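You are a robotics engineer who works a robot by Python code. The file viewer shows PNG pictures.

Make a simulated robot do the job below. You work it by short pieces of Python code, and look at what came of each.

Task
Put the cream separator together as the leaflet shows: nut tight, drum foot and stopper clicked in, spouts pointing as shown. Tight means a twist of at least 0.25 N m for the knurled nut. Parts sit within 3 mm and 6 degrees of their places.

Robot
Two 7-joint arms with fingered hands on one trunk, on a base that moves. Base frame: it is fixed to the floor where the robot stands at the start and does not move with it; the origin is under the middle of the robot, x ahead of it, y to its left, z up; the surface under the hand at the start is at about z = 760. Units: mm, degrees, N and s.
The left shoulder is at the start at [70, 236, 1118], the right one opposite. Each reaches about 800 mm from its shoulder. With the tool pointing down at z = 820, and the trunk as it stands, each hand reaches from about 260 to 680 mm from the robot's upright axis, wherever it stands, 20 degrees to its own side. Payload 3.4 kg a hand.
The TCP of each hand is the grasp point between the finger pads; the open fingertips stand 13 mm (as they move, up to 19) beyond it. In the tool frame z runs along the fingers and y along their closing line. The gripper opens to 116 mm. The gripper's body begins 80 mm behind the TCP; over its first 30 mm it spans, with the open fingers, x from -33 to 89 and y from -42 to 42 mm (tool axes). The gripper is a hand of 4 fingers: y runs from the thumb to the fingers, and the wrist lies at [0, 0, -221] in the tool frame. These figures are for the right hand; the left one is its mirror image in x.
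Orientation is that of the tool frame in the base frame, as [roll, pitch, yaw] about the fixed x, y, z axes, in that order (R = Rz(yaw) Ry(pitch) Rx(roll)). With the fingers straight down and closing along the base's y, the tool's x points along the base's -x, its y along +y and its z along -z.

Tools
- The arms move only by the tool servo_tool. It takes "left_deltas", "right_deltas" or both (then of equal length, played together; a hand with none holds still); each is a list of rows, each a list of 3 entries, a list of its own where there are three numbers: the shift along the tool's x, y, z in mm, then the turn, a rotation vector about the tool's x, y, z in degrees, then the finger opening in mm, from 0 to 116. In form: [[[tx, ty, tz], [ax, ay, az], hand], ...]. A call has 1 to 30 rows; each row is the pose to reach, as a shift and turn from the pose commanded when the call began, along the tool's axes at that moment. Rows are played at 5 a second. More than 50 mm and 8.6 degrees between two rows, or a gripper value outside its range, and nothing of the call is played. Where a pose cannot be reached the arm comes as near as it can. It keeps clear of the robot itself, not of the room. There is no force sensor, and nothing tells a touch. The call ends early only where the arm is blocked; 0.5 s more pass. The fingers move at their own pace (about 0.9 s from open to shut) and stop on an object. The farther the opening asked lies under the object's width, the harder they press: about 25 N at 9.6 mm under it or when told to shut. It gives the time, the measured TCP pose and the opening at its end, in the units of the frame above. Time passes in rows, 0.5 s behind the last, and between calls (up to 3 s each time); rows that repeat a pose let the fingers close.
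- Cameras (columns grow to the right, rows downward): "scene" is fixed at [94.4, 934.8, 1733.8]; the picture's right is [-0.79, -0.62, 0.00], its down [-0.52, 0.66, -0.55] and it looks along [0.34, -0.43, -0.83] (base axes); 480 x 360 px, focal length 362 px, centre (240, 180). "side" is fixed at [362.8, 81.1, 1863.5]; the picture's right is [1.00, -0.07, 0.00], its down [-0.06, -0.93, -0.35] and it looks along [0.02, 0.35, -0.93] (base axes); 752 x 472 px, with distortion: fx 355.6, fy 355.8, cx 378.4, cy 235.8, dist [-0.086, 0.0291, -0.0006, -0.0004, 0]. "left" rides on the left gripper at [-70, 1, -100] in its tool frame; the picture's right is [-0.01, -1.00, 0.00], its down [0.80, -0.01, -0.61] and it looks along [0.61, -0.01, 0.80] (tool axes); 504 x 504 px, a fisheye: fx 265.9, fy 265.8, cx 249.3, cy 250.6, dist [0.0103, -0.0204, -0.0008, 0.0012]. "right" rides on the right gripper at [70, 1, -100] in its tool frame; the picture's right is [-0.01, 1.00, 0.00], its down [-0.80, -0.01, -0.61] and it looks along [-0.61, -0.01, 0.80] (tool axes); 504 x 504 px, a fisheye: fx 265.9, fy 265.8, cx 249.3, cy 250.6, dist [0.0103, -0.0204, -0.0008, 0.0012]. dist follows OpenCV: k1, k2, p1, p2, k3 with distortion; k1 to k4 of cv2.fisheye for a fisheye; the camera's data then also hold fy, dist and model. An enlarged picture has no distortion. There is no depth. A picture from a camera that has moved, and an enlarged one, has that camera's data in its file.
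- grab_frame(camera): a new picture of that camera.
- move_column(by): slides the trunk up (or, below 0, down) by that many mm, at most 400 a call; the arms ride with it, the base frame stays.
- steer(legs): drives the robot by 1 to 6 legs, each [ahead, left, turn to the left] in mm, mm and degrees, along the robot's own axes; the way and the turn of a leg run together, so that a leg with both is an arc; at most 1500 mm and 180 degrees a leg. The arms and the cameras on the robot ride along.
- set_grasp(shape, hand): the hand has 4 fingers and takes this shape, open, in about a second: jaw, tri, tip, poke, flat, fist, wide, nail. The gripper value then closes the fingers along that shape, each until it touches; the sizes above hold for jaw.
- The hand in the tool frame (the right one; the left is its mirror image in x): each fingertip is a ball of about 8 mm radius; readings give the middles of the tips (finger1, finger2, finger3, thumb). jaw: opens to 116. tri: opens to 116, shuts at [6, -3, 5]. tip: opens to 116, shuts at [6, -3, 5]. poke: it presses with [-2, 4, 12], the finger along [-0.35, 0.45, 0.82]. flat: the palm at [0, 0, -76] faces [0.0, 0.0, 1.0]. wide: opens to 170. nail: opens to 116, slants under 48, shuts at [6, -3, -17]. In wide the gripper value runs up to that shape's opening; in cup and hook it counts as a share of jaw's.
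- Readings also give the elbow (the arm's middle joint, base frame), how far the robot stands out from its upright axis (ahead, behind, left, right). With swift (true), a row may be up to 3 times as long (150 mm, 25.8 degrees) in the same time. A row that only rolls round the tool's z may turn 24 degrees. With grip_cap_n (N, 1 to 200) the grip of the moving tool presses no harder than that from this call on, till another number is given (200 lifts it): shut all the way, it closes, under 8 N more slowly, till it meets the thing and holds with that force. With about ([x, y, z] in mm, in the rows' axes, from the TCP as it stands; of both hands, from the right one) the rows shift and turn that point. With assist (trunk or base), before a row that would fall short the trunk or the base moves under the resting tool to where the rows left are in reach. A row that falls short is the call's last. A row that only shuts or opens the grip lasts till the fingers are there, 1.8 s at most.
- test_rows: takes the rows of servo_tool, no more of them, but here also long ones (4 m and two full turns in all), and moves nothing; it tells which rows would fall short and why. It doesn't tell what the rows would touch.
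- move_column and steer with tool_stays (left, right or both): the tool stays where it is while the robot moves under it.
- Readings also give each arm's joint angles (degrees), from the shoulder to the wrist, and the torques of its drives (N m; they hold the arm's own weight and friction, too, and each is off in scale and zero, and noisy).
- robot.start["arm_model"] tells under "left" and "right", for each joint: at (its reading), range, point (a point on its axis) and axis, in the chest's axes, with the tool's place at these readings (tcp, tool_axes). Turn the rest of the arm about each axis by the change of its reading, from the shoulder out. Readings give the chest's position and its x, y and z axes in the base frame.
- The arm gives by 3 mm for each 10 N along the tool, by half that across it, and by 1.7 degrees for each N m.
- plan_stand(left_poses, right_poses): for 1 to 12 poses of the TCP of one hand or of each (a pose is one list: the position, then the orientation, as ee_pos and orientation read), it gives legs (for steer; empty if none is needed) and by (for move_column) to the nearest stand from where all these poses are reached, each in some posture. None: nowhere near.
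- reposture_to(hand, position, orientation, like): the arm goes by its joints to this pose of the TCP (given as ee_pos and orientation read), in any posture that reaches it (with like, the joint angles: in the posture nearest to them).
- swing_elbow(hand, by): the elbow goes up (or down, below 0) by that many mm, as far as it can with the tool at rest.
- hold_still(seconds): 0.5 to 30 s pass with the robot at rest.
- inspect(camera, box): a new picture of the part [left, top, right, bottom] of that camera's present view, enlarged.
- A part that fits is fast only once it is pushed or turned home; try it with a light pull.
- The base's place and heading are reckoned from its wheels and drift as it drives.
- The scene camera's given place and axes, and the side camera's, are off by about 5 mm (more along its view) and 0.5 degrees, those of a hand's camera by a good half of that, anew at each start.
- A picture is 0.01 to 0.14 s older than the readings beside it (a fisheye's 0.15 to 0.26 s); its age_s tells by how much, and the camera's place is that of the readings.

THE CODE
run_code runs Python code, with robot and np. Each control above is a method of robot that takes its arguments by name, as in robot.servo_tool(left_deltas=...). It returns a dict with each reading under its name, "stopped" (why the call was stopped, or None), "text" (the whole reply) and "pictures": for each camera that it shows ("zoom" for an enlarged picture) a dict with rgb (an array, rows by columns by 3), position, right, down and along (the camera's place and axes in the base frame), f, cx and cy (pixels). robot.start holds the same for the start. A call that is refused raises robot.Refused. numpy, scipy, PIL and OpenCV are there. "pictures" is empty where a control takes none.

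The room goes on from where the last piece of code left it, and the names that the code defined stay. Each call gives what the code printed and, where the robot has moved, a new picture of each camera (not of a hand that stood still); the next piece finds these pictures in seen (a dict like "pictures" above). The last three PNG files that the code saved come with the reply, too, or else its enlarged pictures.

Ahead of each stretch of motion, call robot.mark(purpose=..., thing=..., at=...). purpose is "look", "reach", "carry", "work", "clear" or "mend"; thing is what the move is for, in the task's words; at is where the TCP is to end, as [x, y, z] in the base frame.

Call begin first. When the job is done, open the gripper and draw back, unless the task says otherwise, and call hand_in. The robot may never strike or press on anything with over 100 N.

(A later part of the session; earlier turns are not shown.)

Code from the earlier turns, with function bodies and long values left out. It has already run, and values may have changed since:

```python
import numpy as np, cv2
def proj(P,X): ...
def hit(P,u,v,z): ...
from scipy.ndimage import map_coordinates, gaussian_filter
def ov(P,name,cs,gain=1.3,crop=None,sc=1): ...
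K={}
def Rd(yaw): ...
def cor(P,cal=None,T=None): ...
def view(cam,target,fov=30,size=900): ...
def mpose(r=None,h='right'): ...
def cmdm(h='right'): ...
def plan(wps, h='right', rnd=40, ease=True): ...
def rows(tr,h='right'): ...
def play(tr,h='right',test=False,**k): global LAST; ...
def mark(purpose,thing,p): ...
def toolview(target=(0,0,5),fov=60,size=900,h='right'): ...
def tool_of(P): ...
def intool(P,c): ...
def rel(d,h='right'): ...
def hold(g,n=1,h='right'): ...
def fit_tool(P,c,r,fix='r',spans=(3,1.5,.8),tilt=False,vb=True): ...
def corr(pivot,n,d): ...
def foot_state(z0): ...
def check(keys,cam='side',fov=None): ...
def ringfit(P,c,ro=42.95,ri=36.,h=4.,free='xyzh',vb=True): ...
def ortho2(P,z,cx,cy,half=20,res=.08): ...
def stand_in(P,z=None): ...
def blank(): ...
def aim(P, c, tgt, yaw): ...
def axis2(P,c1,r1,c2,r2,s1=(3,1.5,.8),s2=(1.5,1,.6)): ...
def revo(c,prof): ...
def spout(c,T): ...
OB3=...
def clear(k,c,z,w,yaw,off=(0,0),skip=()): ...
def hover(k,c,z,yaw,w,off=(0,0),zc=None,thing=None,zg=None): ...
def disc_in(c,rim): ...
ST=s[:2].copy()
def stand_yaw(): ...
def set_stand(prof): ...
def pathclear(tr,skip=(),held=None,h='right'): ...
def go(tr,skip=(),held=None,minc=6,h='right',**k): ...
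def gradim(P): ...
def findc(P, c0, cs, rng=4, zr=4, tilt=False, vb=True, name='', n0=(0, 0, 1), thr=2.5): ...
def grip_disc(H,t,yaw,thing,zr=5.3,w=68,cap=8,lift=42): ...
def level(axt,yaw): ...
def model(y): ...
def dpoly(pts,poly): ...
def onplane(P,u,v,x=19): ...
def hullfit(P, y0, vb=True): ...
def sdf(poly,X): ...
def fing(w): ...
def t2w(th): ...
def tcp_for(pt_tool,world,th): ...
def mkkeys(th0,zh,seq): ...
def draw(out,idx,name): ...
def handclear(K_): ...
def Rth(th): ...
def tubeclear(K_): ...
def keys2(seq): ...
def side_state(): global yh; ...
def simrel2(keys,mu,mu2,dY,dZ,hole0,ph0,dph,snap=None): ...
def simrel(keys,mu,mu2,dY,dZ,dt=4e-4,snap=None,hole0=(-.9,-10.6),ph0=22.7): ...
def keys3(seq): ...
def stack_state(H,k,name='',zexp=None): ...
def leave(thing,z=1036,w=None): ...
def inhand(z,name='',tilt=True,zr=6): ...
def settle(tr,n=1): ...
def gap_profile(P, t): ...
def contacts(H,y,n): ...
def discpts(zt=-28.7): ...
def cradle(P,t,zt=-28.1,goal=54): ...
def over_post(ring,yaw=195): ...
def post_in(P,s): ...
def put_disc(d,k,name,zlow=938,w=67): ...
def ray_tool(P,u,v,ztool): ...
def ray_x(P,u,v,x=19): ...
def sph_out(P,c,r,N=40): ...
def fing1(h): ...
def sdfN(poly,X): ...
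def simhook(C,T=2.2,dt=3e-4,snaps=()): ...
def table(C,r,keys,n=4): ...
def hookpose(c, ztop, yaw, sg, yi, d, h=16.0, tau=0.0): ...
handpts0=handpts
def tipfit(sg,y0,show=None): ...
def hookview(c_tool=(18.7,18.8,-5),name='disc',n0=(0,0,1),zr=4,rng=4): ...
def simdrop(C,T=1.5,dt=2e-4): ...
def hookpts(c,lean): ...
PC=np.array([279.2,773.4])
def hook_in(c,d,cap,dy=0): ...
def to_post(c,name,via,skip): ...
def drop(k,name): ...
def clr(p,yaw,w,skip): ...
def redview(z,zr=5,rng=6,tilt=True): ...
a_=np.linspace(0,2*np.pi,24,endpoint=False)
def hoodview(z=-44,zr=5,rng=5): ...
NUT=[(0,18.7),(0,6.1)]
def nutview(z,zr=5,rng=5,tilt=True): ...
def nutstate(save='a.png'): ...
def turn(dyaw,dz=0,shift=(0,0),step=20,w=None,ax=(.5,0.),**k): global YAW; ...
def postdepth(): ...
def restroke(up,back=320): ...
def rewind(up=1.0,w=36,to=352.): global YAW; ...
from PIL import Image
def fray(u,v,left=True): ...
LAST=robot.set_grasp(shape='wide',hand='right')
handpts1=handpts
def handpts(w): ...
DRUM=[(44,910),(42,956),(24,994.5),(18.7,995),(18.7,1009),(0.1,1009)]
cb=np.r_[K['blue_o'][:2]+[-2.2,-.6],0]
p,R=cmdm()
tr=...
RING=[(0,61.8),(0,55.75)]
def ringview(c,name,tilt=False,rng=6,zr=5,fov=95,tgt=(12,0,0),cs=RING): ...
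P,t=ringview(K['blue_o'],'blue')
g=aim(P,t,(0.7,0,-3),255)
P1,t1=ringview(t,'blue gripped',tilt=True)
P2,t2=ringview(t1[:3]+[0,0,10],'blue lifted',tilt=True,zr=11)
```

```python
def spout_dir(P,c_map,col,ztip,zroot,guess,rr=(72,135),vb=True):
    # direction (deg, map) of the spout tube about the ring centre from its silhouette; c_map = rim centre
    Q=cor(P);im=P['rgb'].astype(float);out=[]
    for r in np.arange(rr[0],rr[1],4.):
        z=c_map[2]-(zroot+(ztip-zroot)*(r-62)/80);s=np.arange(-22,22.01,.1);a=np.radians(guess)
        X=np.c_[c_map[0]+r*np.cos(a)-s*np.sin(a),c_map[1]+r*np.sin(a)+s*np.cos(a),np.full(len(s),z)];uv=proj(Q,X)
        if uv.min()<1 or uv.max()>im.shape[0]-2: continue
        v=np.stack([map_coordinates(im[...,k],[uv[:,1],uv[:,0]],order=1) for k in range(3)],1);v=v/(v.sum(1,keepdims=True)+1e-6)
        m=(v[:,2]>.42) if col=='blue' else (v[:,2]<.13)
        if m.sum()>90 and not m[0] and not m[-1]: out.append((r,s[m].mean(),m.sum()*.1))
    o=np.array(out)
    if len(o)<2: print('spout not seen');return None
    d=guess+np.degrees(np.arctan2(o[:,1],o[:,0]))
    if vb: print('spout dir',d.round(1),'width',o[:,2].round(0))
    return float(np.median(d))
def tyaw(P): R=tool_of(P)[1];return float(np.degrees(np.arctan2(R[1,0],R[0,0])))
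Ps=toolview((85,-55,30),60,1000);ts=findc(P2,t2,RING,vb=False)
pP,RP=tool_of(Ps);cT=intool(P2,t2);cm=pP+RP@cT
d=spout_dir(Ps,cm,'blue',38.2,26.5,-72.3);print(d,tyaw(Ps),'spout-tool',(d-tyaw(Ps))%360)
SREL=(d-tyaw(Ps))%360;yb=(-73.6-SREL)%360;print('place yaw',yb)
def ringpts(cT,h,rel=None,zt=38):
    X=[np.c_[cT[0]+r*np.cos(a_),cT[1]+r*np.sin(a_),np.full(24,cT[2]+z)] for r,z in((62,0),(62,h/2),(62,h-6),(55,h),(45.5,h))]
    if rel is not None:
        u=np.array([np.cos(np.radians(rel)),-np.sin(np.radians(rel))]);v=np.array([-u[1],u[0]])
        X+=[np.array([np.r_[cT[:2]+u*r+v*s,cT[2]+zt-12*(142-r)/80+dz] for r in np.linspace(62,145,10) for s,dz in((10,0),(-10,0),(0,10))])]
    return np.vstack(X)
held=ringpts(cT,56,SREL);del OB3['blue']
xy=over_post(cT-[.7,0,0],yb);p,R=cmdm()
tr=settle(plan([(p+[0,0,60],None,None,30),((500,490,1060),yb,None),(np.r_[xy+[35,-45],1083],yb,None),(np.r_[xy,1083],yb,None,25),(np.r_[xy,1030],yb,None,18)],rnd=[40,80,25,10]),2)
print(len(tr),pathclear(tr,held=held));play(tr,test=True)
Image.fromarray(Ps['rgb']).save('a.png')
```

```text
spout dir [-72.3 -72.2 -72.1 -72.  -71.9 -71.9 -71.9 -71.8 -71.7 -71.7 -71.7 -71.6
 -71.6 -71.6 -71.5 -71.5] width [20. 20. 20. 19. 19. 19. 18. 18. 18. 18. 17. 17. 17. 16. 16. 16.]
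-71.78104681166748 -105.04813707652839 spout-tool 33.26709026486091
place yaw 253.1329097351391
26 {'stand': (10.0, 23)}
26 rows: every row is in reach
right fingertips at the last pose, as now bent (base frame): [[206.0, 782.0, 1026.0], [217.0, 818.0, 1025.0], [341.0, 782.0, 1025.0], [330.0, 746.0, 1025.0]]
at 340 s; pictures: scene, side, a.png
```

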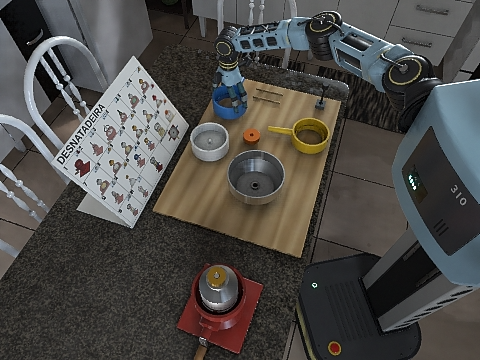

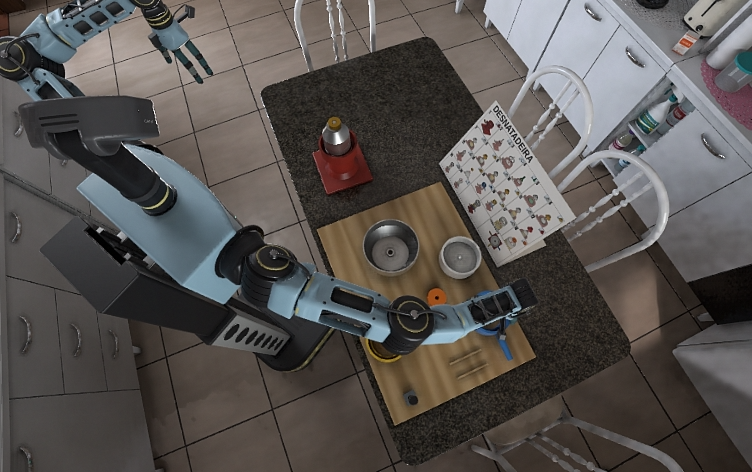

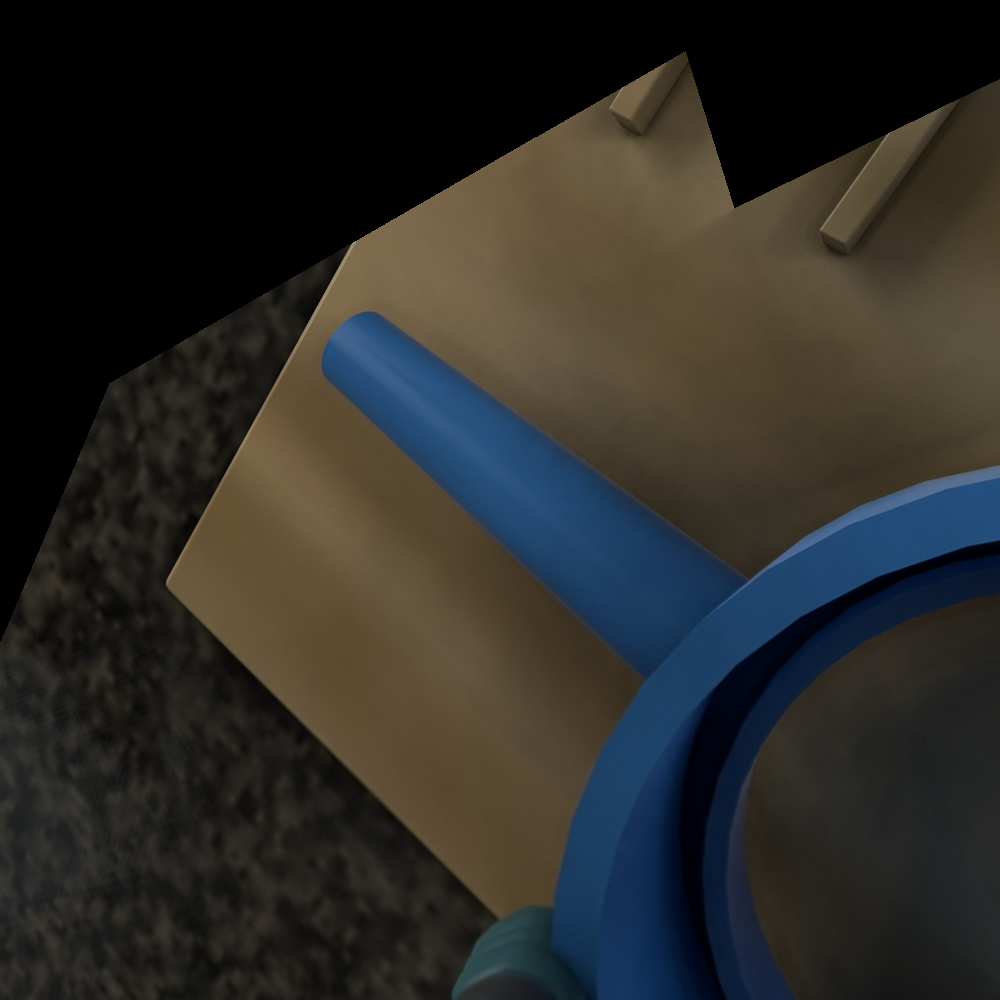

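```python
mark('carry','blue spout',np.r_[xy,958]);go(tr,held=held)
Pr,tr_=ringview(mpose()[0]+mpose()[1]@cT,'blue held',tilt=True,zr=6);csr=list(findc.cs)
tn=findc(Pr,np.r_[ST,1008.5],NUT,rng=6,zr=3,name='nut');csr+=findc.cs
th=findc(Pr,tn[:3]+[-1,0,-14],[(0,24.),(-39,41.9)],rng=3,zr=2,name='hood');csr+=findc.cs
print('ring - nut',(tr_[:3]-tn[:3]).round(2));ov(Pr,'a.png',csr)
```

```text
clearance {'stand': (10.0, 23)}
t 346.6 stop None map [ 279.8  774.1 1029.7] rpy [ 179.9   -0.2 -106.9] w 114.4 [[19.1, 65.1, 5.7], [-19.6, 64.0, 5.4], [-18.3, -64.1, 4.8], [19.3, -64.0, 5.6]] q [88.9, 4.4, -80.0, 62.7, 84.5, -98.3, -56.2] chest [-61.0, 371.3, 1213.9]
   meas-cmd [-0.14 -0.23 -0.27] [-0.21  0.13 -0.  ] rows 26
blue held map [ 279.2  773.3 1029.5] in tool [ 1.21  0.17 -0.3 ] tilt [-0.1  0.3] inl 195 / 240 score 3.48
nut map [ 279.   773.8 1008.8] in tool [ 0.66  0.49 20.37] tilt [0. 0.] inl 165 / 240 score 4.00
hood map [277.8 773.4 994.8] in tool [ 1.35  1.44 34.41] tilt [0. 0.] inl 117 / 240 score 2.86
ring - nut [ 0.21 -0.55 20.67]
at 347 s; pictures: scene, right, side, a.png
```

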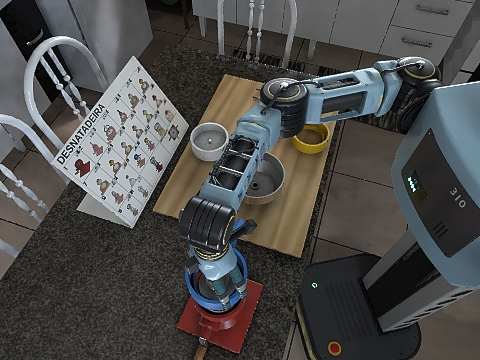

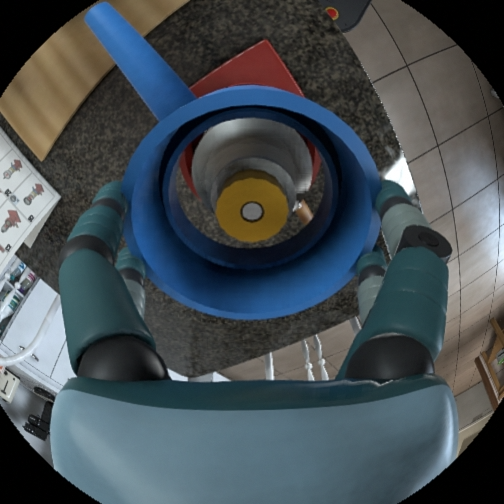

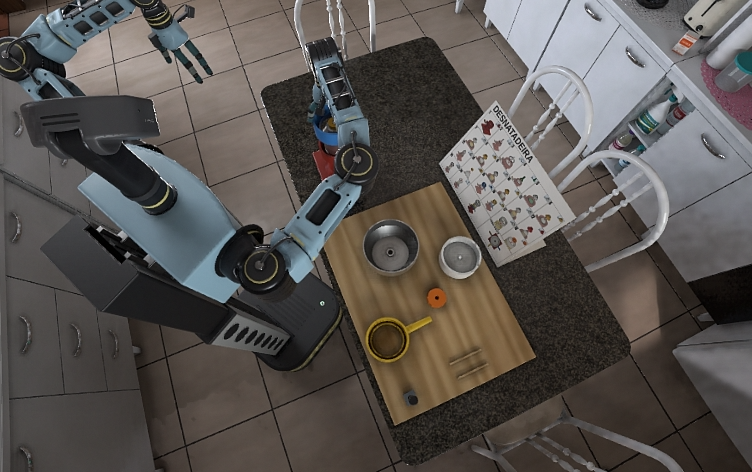

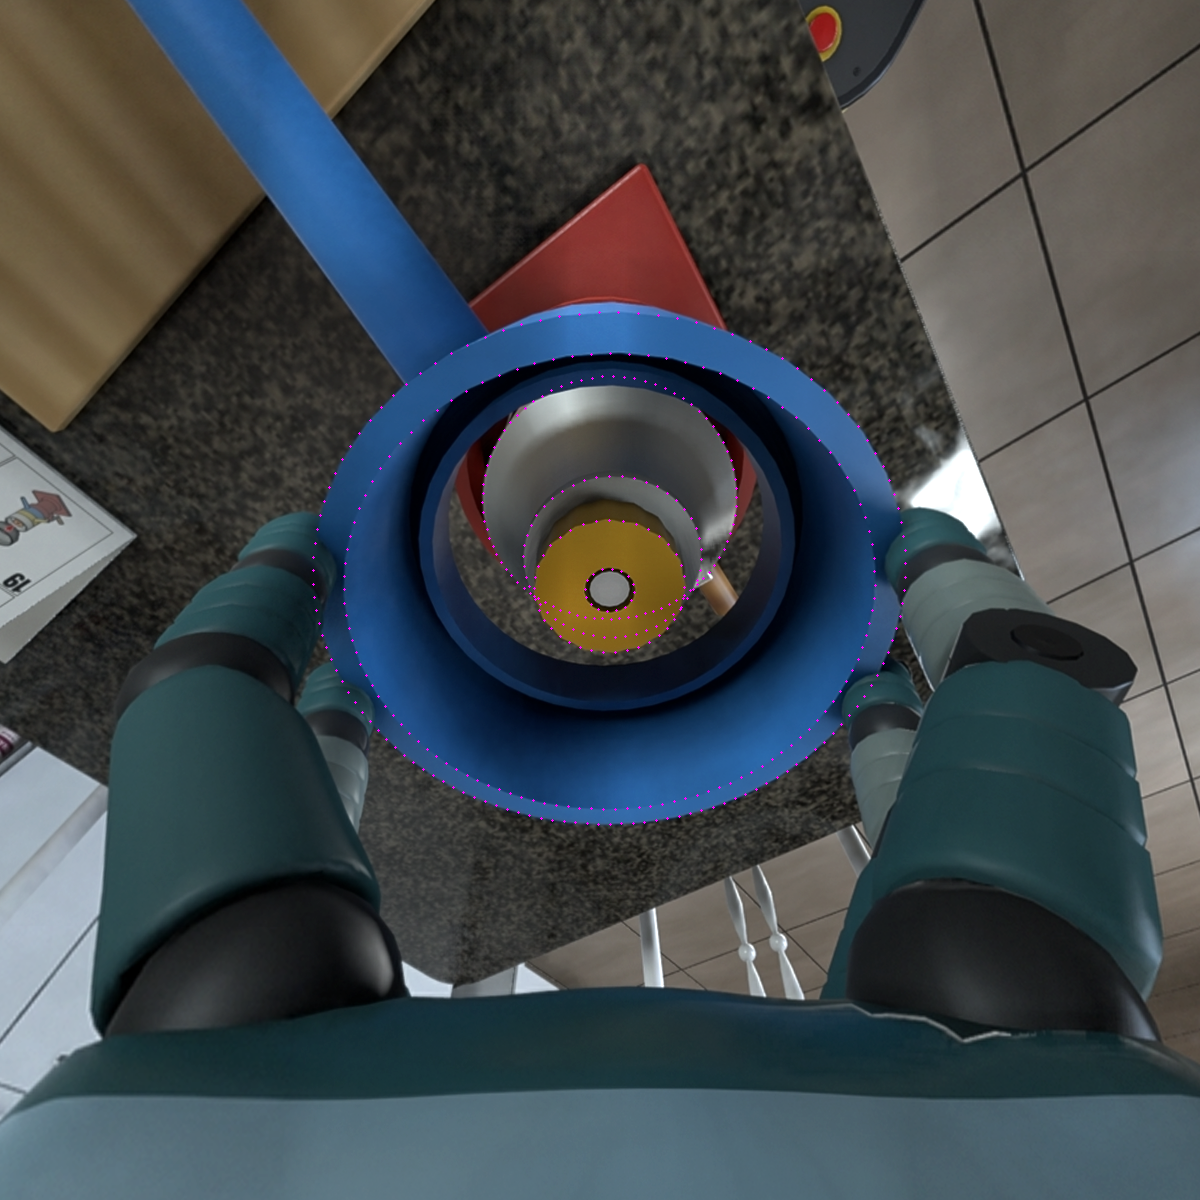

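```python
Q=cor(Pr);A=[hit(Q,*q,772) for q in((472,305),(641,165),(724,324))]
print('base edges',[np.degrees(np.arctan2(*(A[i]-A[j])[[1,0]])).round(1) for i,j in((0,1),(2,1))],'tool yaw',tyaw(Pr))
d=spout_dir(Pr,tr_,'blue',38.2,26.5,-73.6);print(d)
p,R=cmdm();g=np.r_[p[:2]+(tn[:2]-tr_[:2])*.7+[-.3,0],957.5]
mark('carry','blue spout',g)
play(settle(plan([(np.r_[g[:2],970],None,None,15),(g,None,None,4)],rnd=3),2))
Pr,tr_=ringview(mpose()[0]+mpose()[1]@[1.2,0,-1],'blue held',tilt=True,zr=8);csr=list(findc.cs)
tn=findc(Pr,np.r_[ST,1008.5],NUT,rng=6,zr=3,name='nut');csr+=findc.cs
print('ring - nut',(tr_[:3]-tn[:3]).round(2),LAST['right_joint torques']);ov(Pr,'a.png',csr)
Image.fromarray(view('scene',np.r_[ST,900],16,900)['rgb']).save('b.png')
```

```text
base edges [np.float64(16.5), np.float64(107.4)] tool yaw -106.95512226767849
spout dir [-73.7 -73.5 -73.6 -73.5 -73.4 -73.4 -73.4 -73.3 -73.1 -73.1 -73.1] width [21. 21. 20. 20. 20. 20. 19. 19. 19. 18. 18.]
-73.38202797733541
t 349.5 stop None map [280.4 773.4 958.4] rpy [ 179.7   -0.3 -106.9] w 114.4 [[19.1, 65.1, 5.7], [-19.6, 64.0, 5.4], [-18.3, -64.1, 4.8], [19.3, -64.0, 5.6]] q [81.8, 4.5, -82.8, 62.6, 80.0, -91.8, -56.6] chest [-61.2, 371.2, 1213.4]
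   meas-cmd [ 0.93 -1.28  0.93] [-0.25  0.35 -0.  ] rows 11
blue held map [279.  772.5 958.1] in tool [ 1.18  0.16 -0.35] tilt [-0.   0.2] inl 155 / 240 score 3.27
nut map [ 279.8  773.  1007.7] in tool [  0.7   -0.28 -49.93] tilt [0. 0.] inl 128 / 240 score 3.76
ring - nut [ -0.84  -0.48 -49.57] [12.07, -0.48, 4.72, 0.9, -0.09, -0.15, -0.04]
at 350 s; pictures: scene, right, side, a.png, b.png
```

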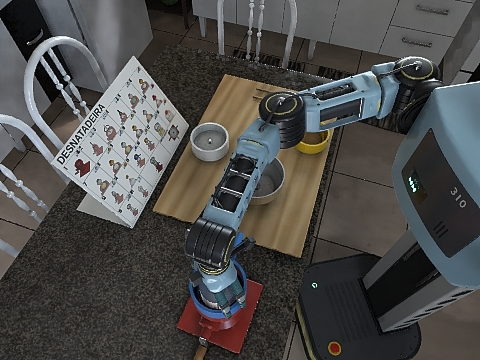

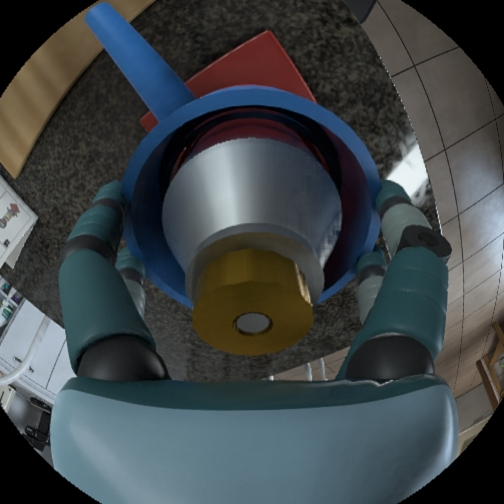

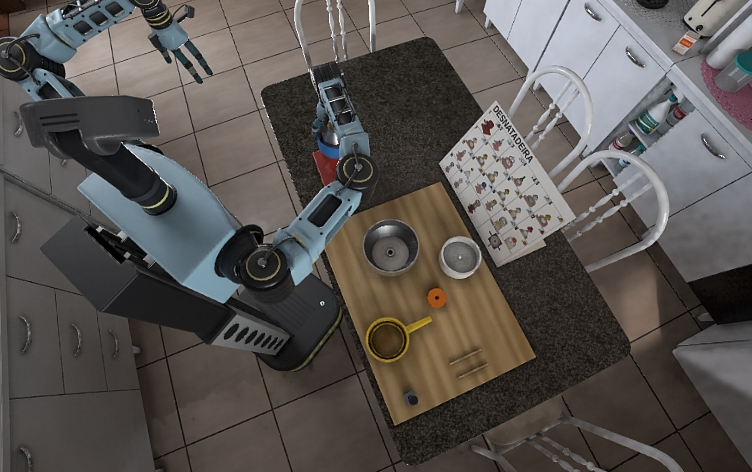

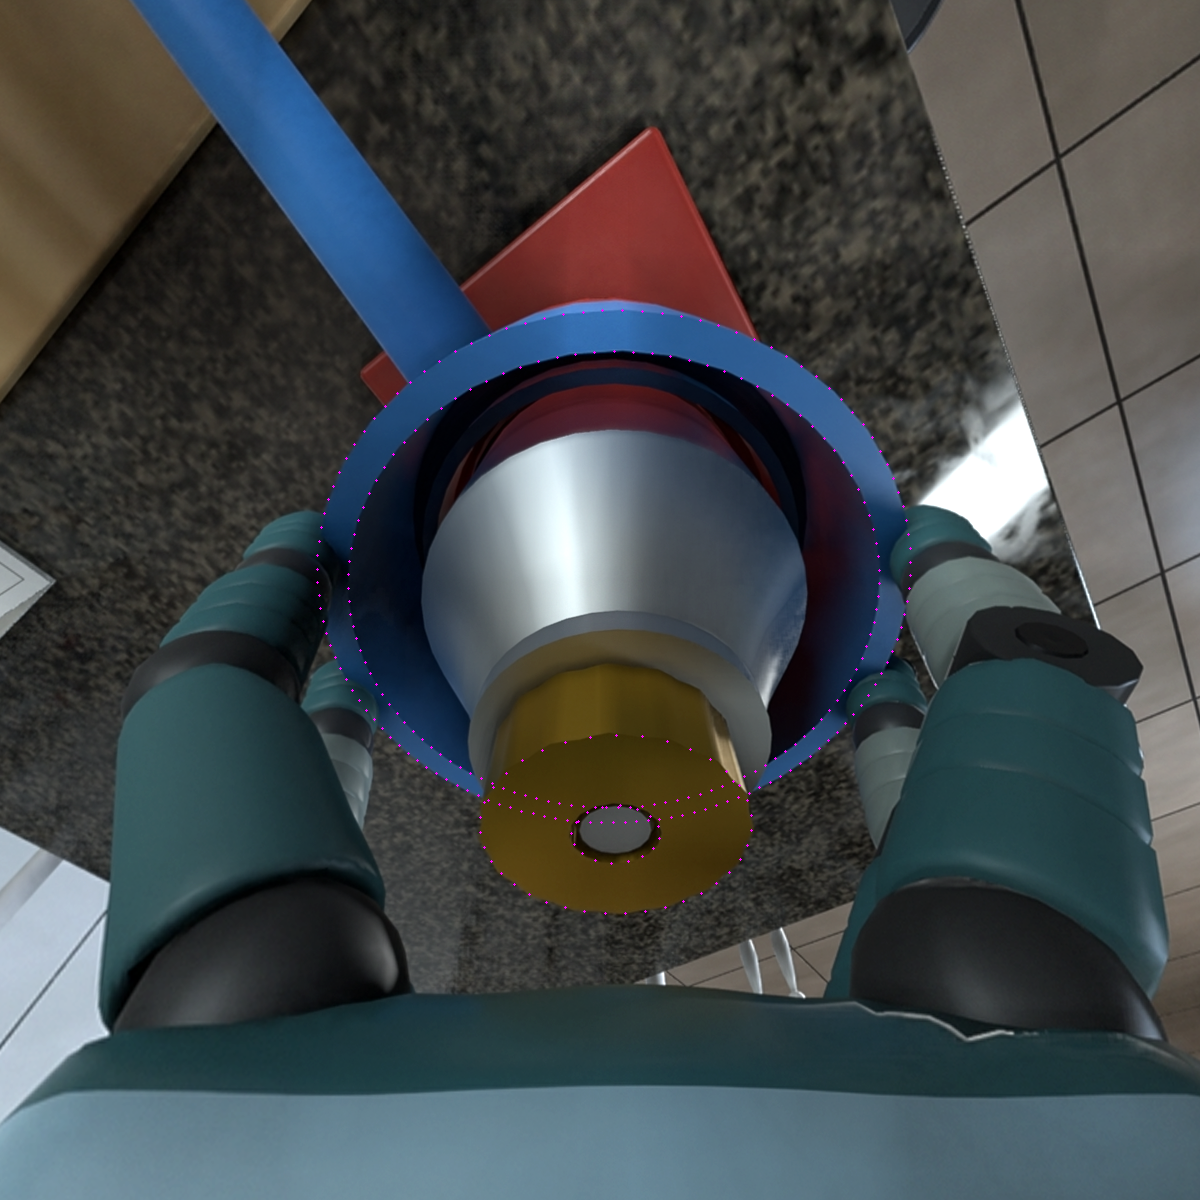

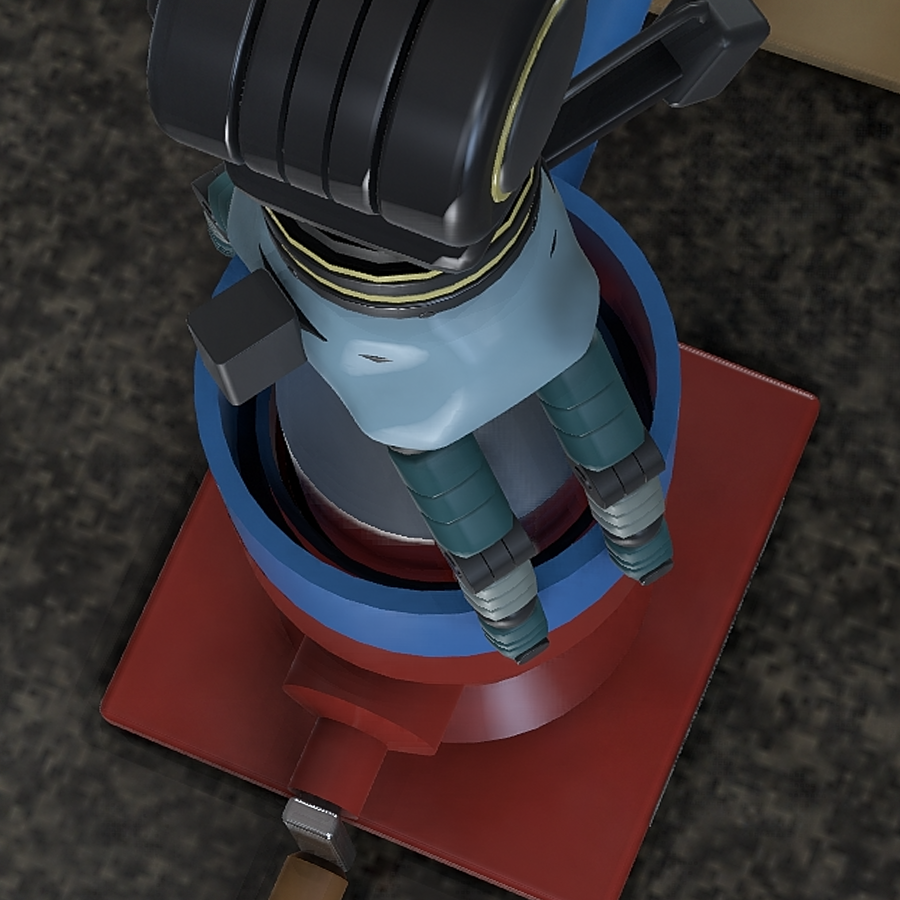

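```python
def trows(wps):
    tr=[];p0,R0=cmdm();y0=np.degrees(np.arctan2(R0[1,0],R0[0,0]))%360
    for p,y,g in wps:
        n=max(1,int(np.ceil(abs(y-y0)/100)))
        for i in range(1,n+1): tr.append((p0+(np.array(p,float)-p0)*i/n,Rd(y0+(y-y0)*i/n),g))
        p0=np.array(p,float);y0=y
    print(robot.test_rows(right_deltas=rows(tr,'right'))['text'].split('right fingertips')[0])
cy=np.r_[K['yel_o'][:2]+[-2.2,-.6],0]
trows([(np.r_[PC,1035],253,142),((430,420,980),245,142),(cy+[0,0,880],241,142),(cy+[0,0,814],241,142),(cy+[0,0,880],241,142),((440,420,1000),150,142),(np.r_[PC,1072],56,142),(np.r_[PC,998],56,142)])
trows([(np.r_[PC,1035],253,142),((430,420,980),150,142),(cy+[0,0,880],56,142),(cy+[0,0,814],56,142),(cy+[0,0,880],56,142),((440,420,1000),150,142),(np.r_[PC,1072],231,142),(np.r_[PC,998],231,142)])
Image.fromarray(np.zeros((8,8,3),np.uint8)).save('a.png')
```

```text
right hand would fall short: row 7, 8 (row 7: joint 7 at its end (1 is at the shoulder); short by 63.0 mm and 42.0 degrees; another posture of the arm reaches the last pose; with assist the robot looks for a place from which the rows are in reach)

right hand would fall short: row 4, 5, 6, 7, 8, 9 (row 4: joint 7 at its end (1 is at the shoulder); short by 91.0 mm and 87.0 degrees; another posture of the arm reaches the last pose; with assist the robot looks for a place from which the rows are in reach)
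at 350 s; pictures: scene, side, a.png
```

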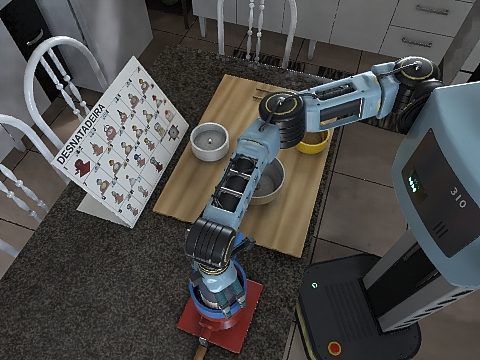

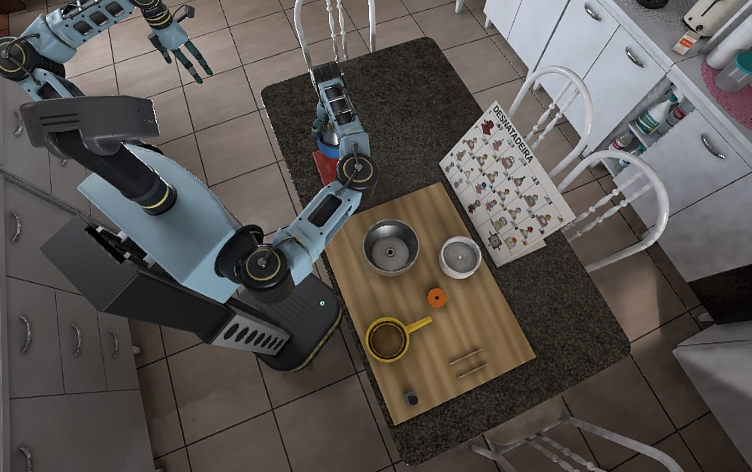

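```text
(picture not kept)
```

```python
def trows(wps):
    tr=[];p0,R0=cmdm();y0=np.degrees(np.arctan2(R0[1,0],R0[0,0]))%360;ys=y0;Y=[]
    for p,y,g in wps: tr.append((np.array(p,float),Rd(y),g));Y.append(y)
    rw=rows(tr,'right')
    for r,y in zip(rw,Y): r[1]=[0.,0.,float(ys-y)]
    print(robot.test_rows(right_deltas=rw)['text'].split('right fingertips')[0])
trows([(np.r_[PC,1035],253,142),((430,420,980),245,142),(cy+[0,0,880],241,142),(cy+[0,0,814],241,142),(cy+[0,0,880],241,142),((440,420,1000),150,142),(np.r_[PC,1072],56,142),(np.r_[PC,998],56,142)])
trows([(np.r_[PC,1035],253,142),((430,420,980),150,142),(cy+[0,0,880],56,142),(cy+[0,0,814],56,142),(cy+[0,0,880],56,142),((440,420,1000),150,142),(np.r_[PC,1072],231,142),(np.r_[PC,998],231,142)])
Image.fromarray(np.zeros((8,8,3),np.uint8)).save('a.png')
```

```text
every row is in reach

every row is in reach
at 350 s; pictures: scene, side, a.png
```

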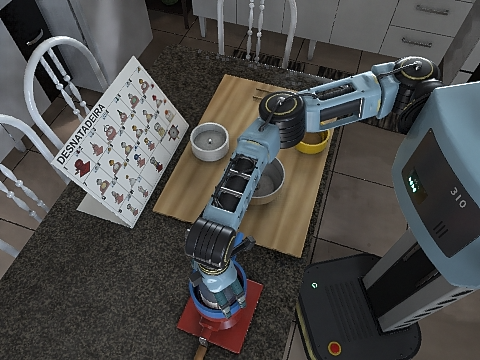

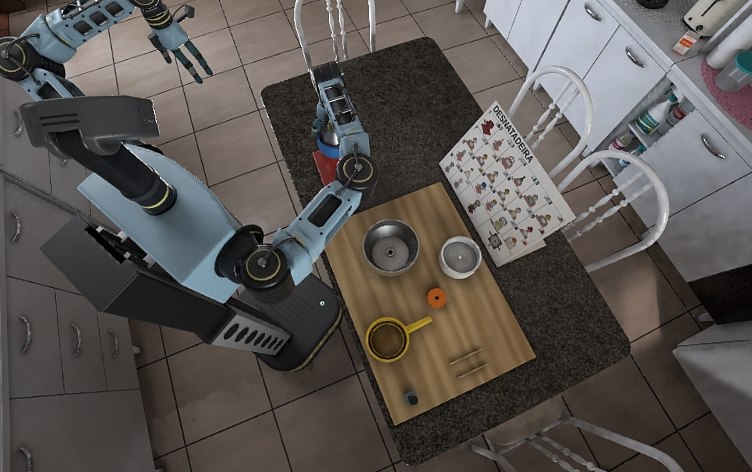

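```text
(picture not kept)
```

```python
p,R=cmdm();mark('clear','blue spout',p+[0,0,80])
play([(p,R,126),(p+[0,0,1],R,140)])
Pr,tr_=ringview(mpose()[0]+mpose()[1]@[1.2,0,1],'blue free',tilt=True,zr=5)
tn=findc(Pr,np.r_[ST,1008.5],NUT,rng=6,zr=3,name='nut');print('ring - nut',(tr_[:3]-tn[:3]).round(2))
set_stand([(62,930),(62,958.5)]+DRUM[1:])
def addspout(ang,z): 
    u=np.array([np.cos(np.radians(ang)),np.sin(np.radians(ang))]);return spout(np.r_[ST,z],np.r_[ST+142*u,z])
SPB=addspout(-73.6,920.3);OB3['stand']=np.vstack([OB3['stand'],SPB])
p,R=cmdm()
tr=settle(plan([(p+[0,0,85],None,140,28),((400,520,1030),248,140),(cy+[0,0,880],238,140),(cy+[0,0,822],238,140,20)],rnd=[25,80,35]),2)
mark('reach','yellow spout',cy+[0,0,814]);go(tr,minc=5)
P,t=ringview(K['yel_o'],'yellow');ov(P,'a.png',findc.cs)
Image.fromarray(np.hstack([view('side',np.r_[ST+[15,-40],940],16,900)['rgb'],view('scene',np.r_[ST+[15,-30],920],20,900)['rgb']])).save('b.png')
```

```text
t 351.2 stop None map [279.1 774.1 958.8] rpy [ 179.9   -0.2 -107. ] w 138.4 [[18.7, 77.9, -2.3], [-19.8, 78.4, -2.7], [-20.1, -77.6, -2.0], [18.5, -78.1, -1.9]] q [81.7, 4.6, -82.9, 62.7, 79.9, -91.8, -56.5] chest [-60.8, 371.4, 1213.4]
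   meas-cmd [-0.36 -0.57  0.33] [-0.21  0.13 -0.1 ] rows 2
blue free map [278.2 772.7 958.5] in tool [ 0.89  0.47 -1.93] tilt [-0.  0.] inl 174 / 240 score 3.33
nut map [ 279.   773.2 1008.2] in tool [  0.46  -0.11 -51.58] tilt [0. 0.] inl 126 / 240 score 3.73
ring - nut [ -0.81  -0.49 -49.64]
clearance {'stand': (10.2, 0), 'yel': (12.1, 22)}
t 357.0 stop None map [390.5 163.3 822.6] rpy [ 179.8    0.2 -121.8] w 138.4 [[18.9, 77.8, -2.5], [-19.8, 78.4, -2.7], [-20.1, -77.6, -2.0], [18.5, -78.1, -1.9]] q [65.3, 127.8, -116.5, 129.6, 69.5, -45.2, -92.5] chest [-60.6, 368.8, 1212.9]
   meas-cmd [ 0.98 -0.11  0.6 ] [0.23 0.04 0.23] rows 25
yellow map [390.7 164.4 815.4] in tool [-0.5   0.93  5.8 ] tilt [0. 0.] inl 218 / 240 score 3.68
at 357 s; pictures: scene, right, side, a.png, b.png
```

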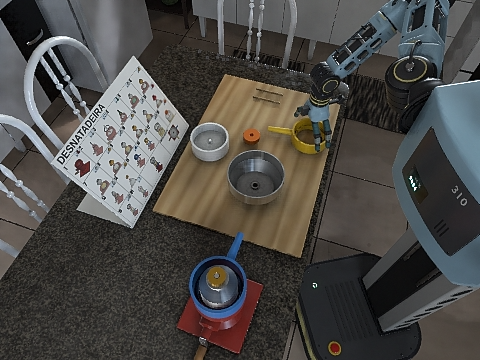

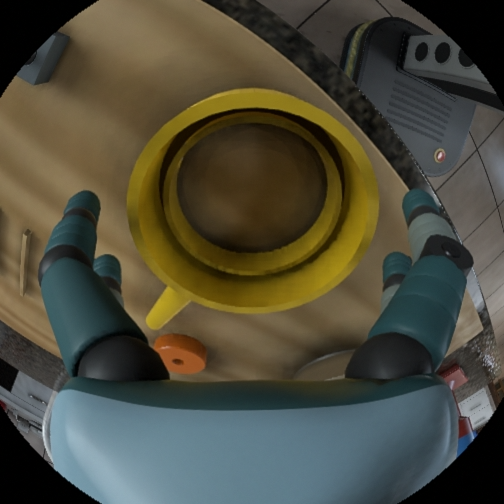

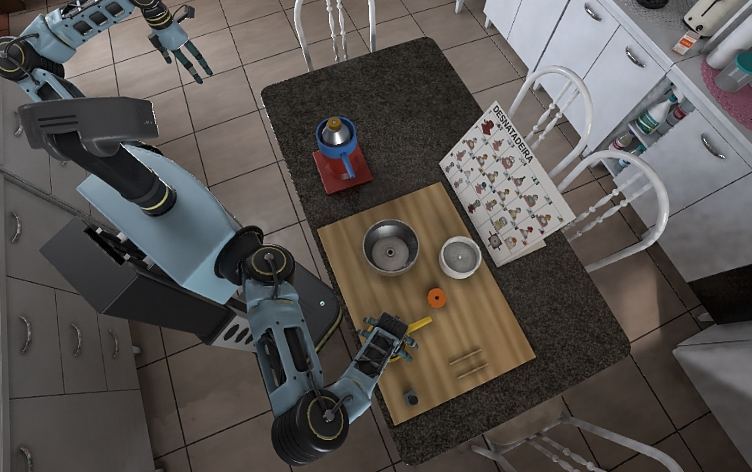

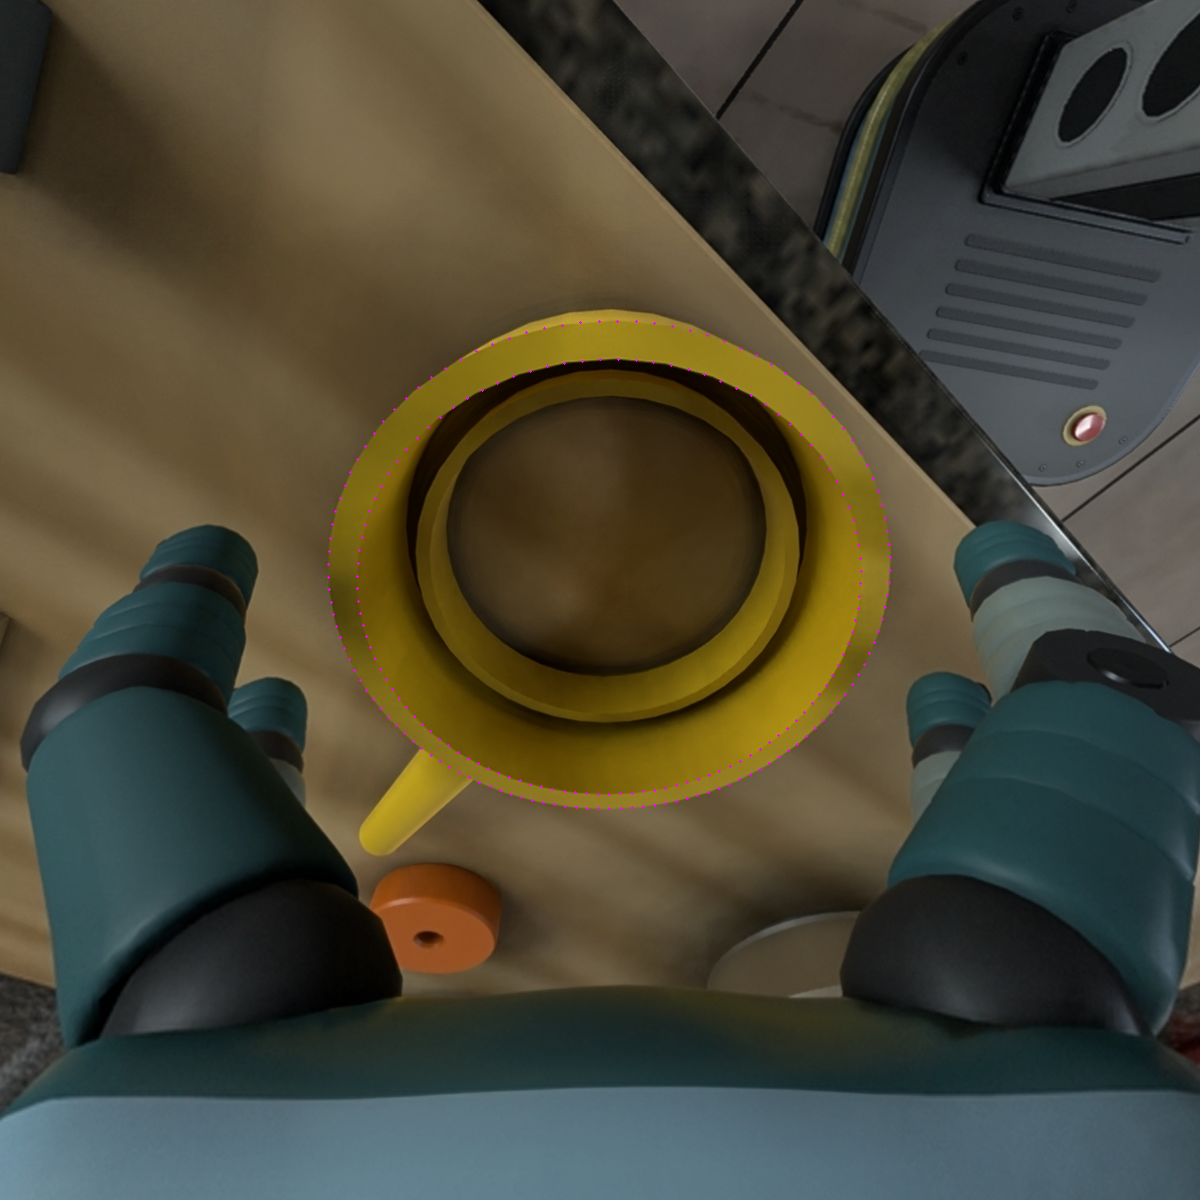

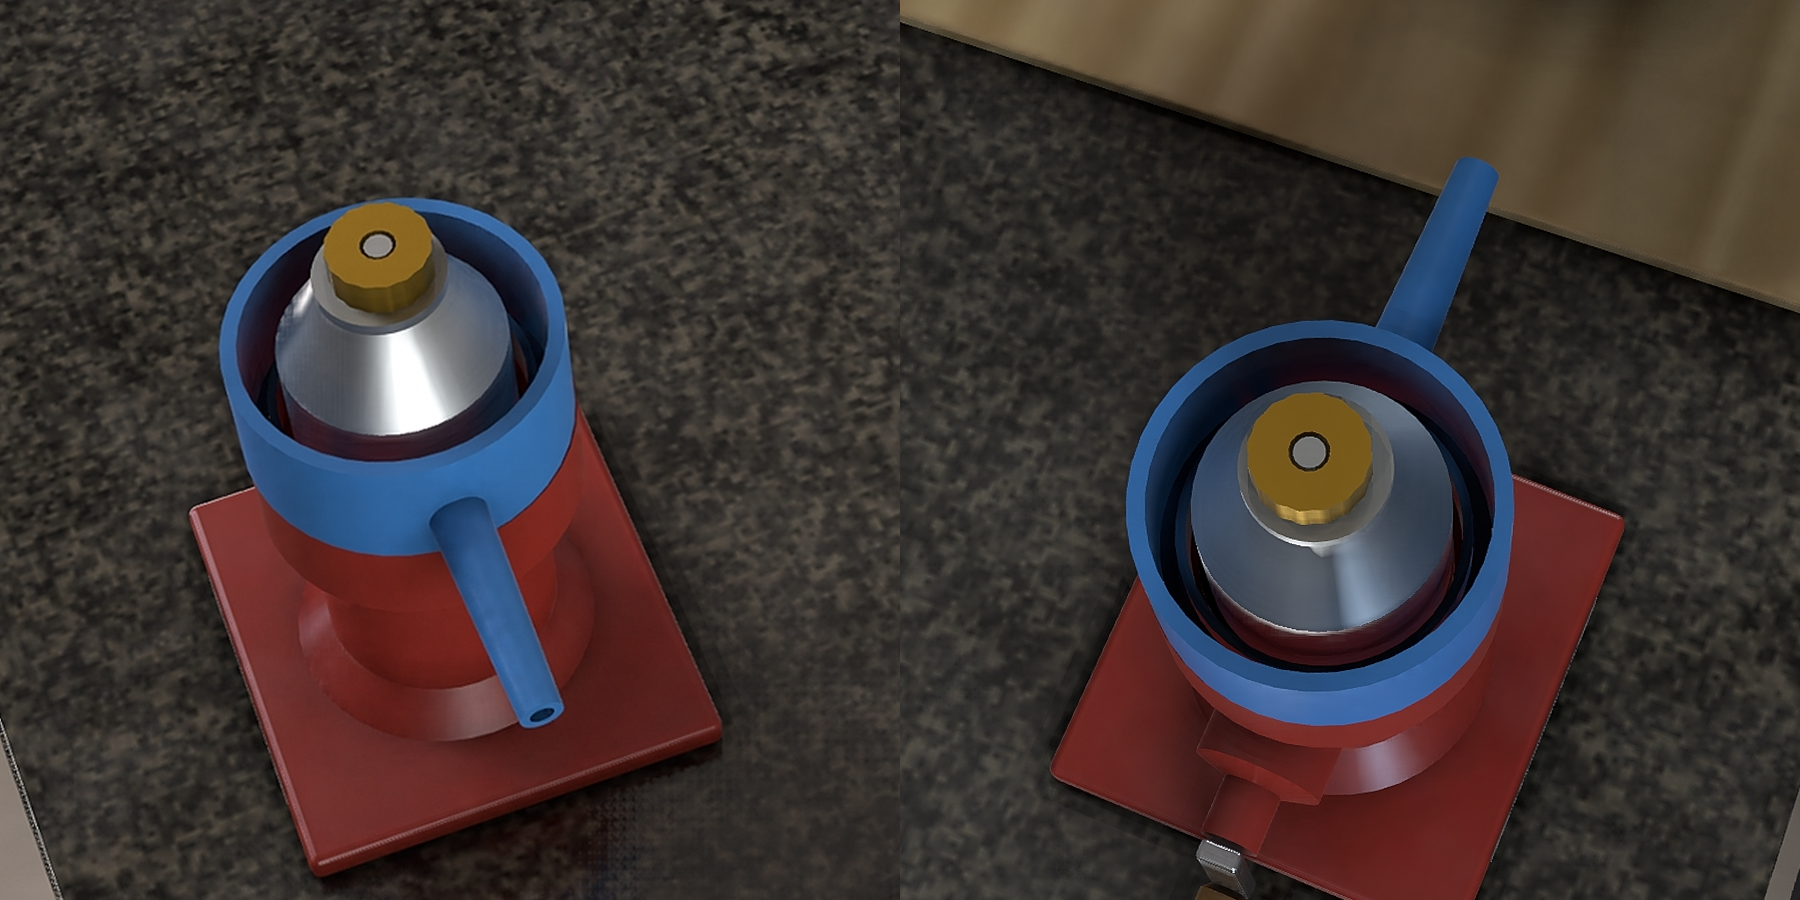

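```python
g=aim(P,t,(1.0,0.2,-4.5),238);print(g,cmdm()[0])
mark('reach','yellow spout',g)
play(plan([(g,238,130,5.5)],ease=False)+[(g,Rd(238),118),(g,Rd(238),100),(g,Rd(238),100)],grip_cap_n=20)
P1,t1=ringview(t,'yellow gripped',tilt=True);cT=intool(P1,t1)
d=spout_dir(P1,t1,'yel',32.3,20.5,21.2,rr=(108,140));print(d,tyaw(P1))
SREL=((21.2 if d is None else d)-tyaw(P1))%360;yb=(196.6-SREL)%360;print('rel',SREL,'place yaw',yb)
held=ringpts(cT,46,SREL,32);OB3.pop('yel',None)
xy=over_post(cT-[.7,0,0],yb)+[-.6,-.2];p,R=cmdm()
tr=settle(plan([(p+[0,0,70],225,None,30),((440,450,1010),140,None),(np.r_[xy+[35,-60],1073],yb+8,None),(np.r_[xy,1073],yb,None,30),(np.r_[xy,1020],yb,None,18)],rnd=[40,80,25,10]),2)
print(len(tr),pathclear(tr,held=held));play(tr,test=True);ov(P1,'a.png',findc.cs)
```

```text
[389.6890448  165.03719494 811.70111166] [389.50453289 163.38128179 822.        ]
t 359.2 stop None map [390.9 165.4 812.5] rpy [ 1.799e+02  1.000e-01 -1.217e+02] w 112.4 [[19.3, 65.3, 4.9], [-19.4, 64.5, 5.2], [-19.4, -65.1, 4.8], [19.0, -65.7, 4.0]] q [65.5, 125.7, -118.0, 128.4, 68.0, -43.9, -90.9] chest [-60.7, 368.8, 1212.9]
   meas-cmd [1.21 0.32 0.79] [0.09 0.01 0.33] rows 5
yellow gripped map [390.9 163.  815. ] in tool [ 2.28 -0.29 -3.79] tilt [0.  0.1] inl 210 / 240 score 3.65
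spout dir [20.6 20.7 20.6 20.5 20.6 20.6 20.6 20.6] width [16. 16. 15. 14. 14. 14. 13. 13.]
20.624691777551497 -121.72488622969624
rel 142.34957800724774 place yaw 54.25042199275225
32 {'float': (38.2, 0), 'tank': (39.8, 7), 'stand': (10.6, 29)}
32 rows: right hand would fall short: row 13, 14, 15, 16 (row 13: joint 7 at its end (1 is at the shoulder); short by 8.0 mm and 45.0 degrees; another posture of the arm reaches the last pose; with assist the robot looks for a place from which the rows are in reach)
right fingertips at the last pose, as now bent (base frame): [[336.0, 757.0, 1015.0], [313.0, 727.0, 1015.0], [207.0, 801.0, 1015.0], [229.0, 832.0, 1016.0]]
at 359 s; pictures: scene, right, side, a.png
```

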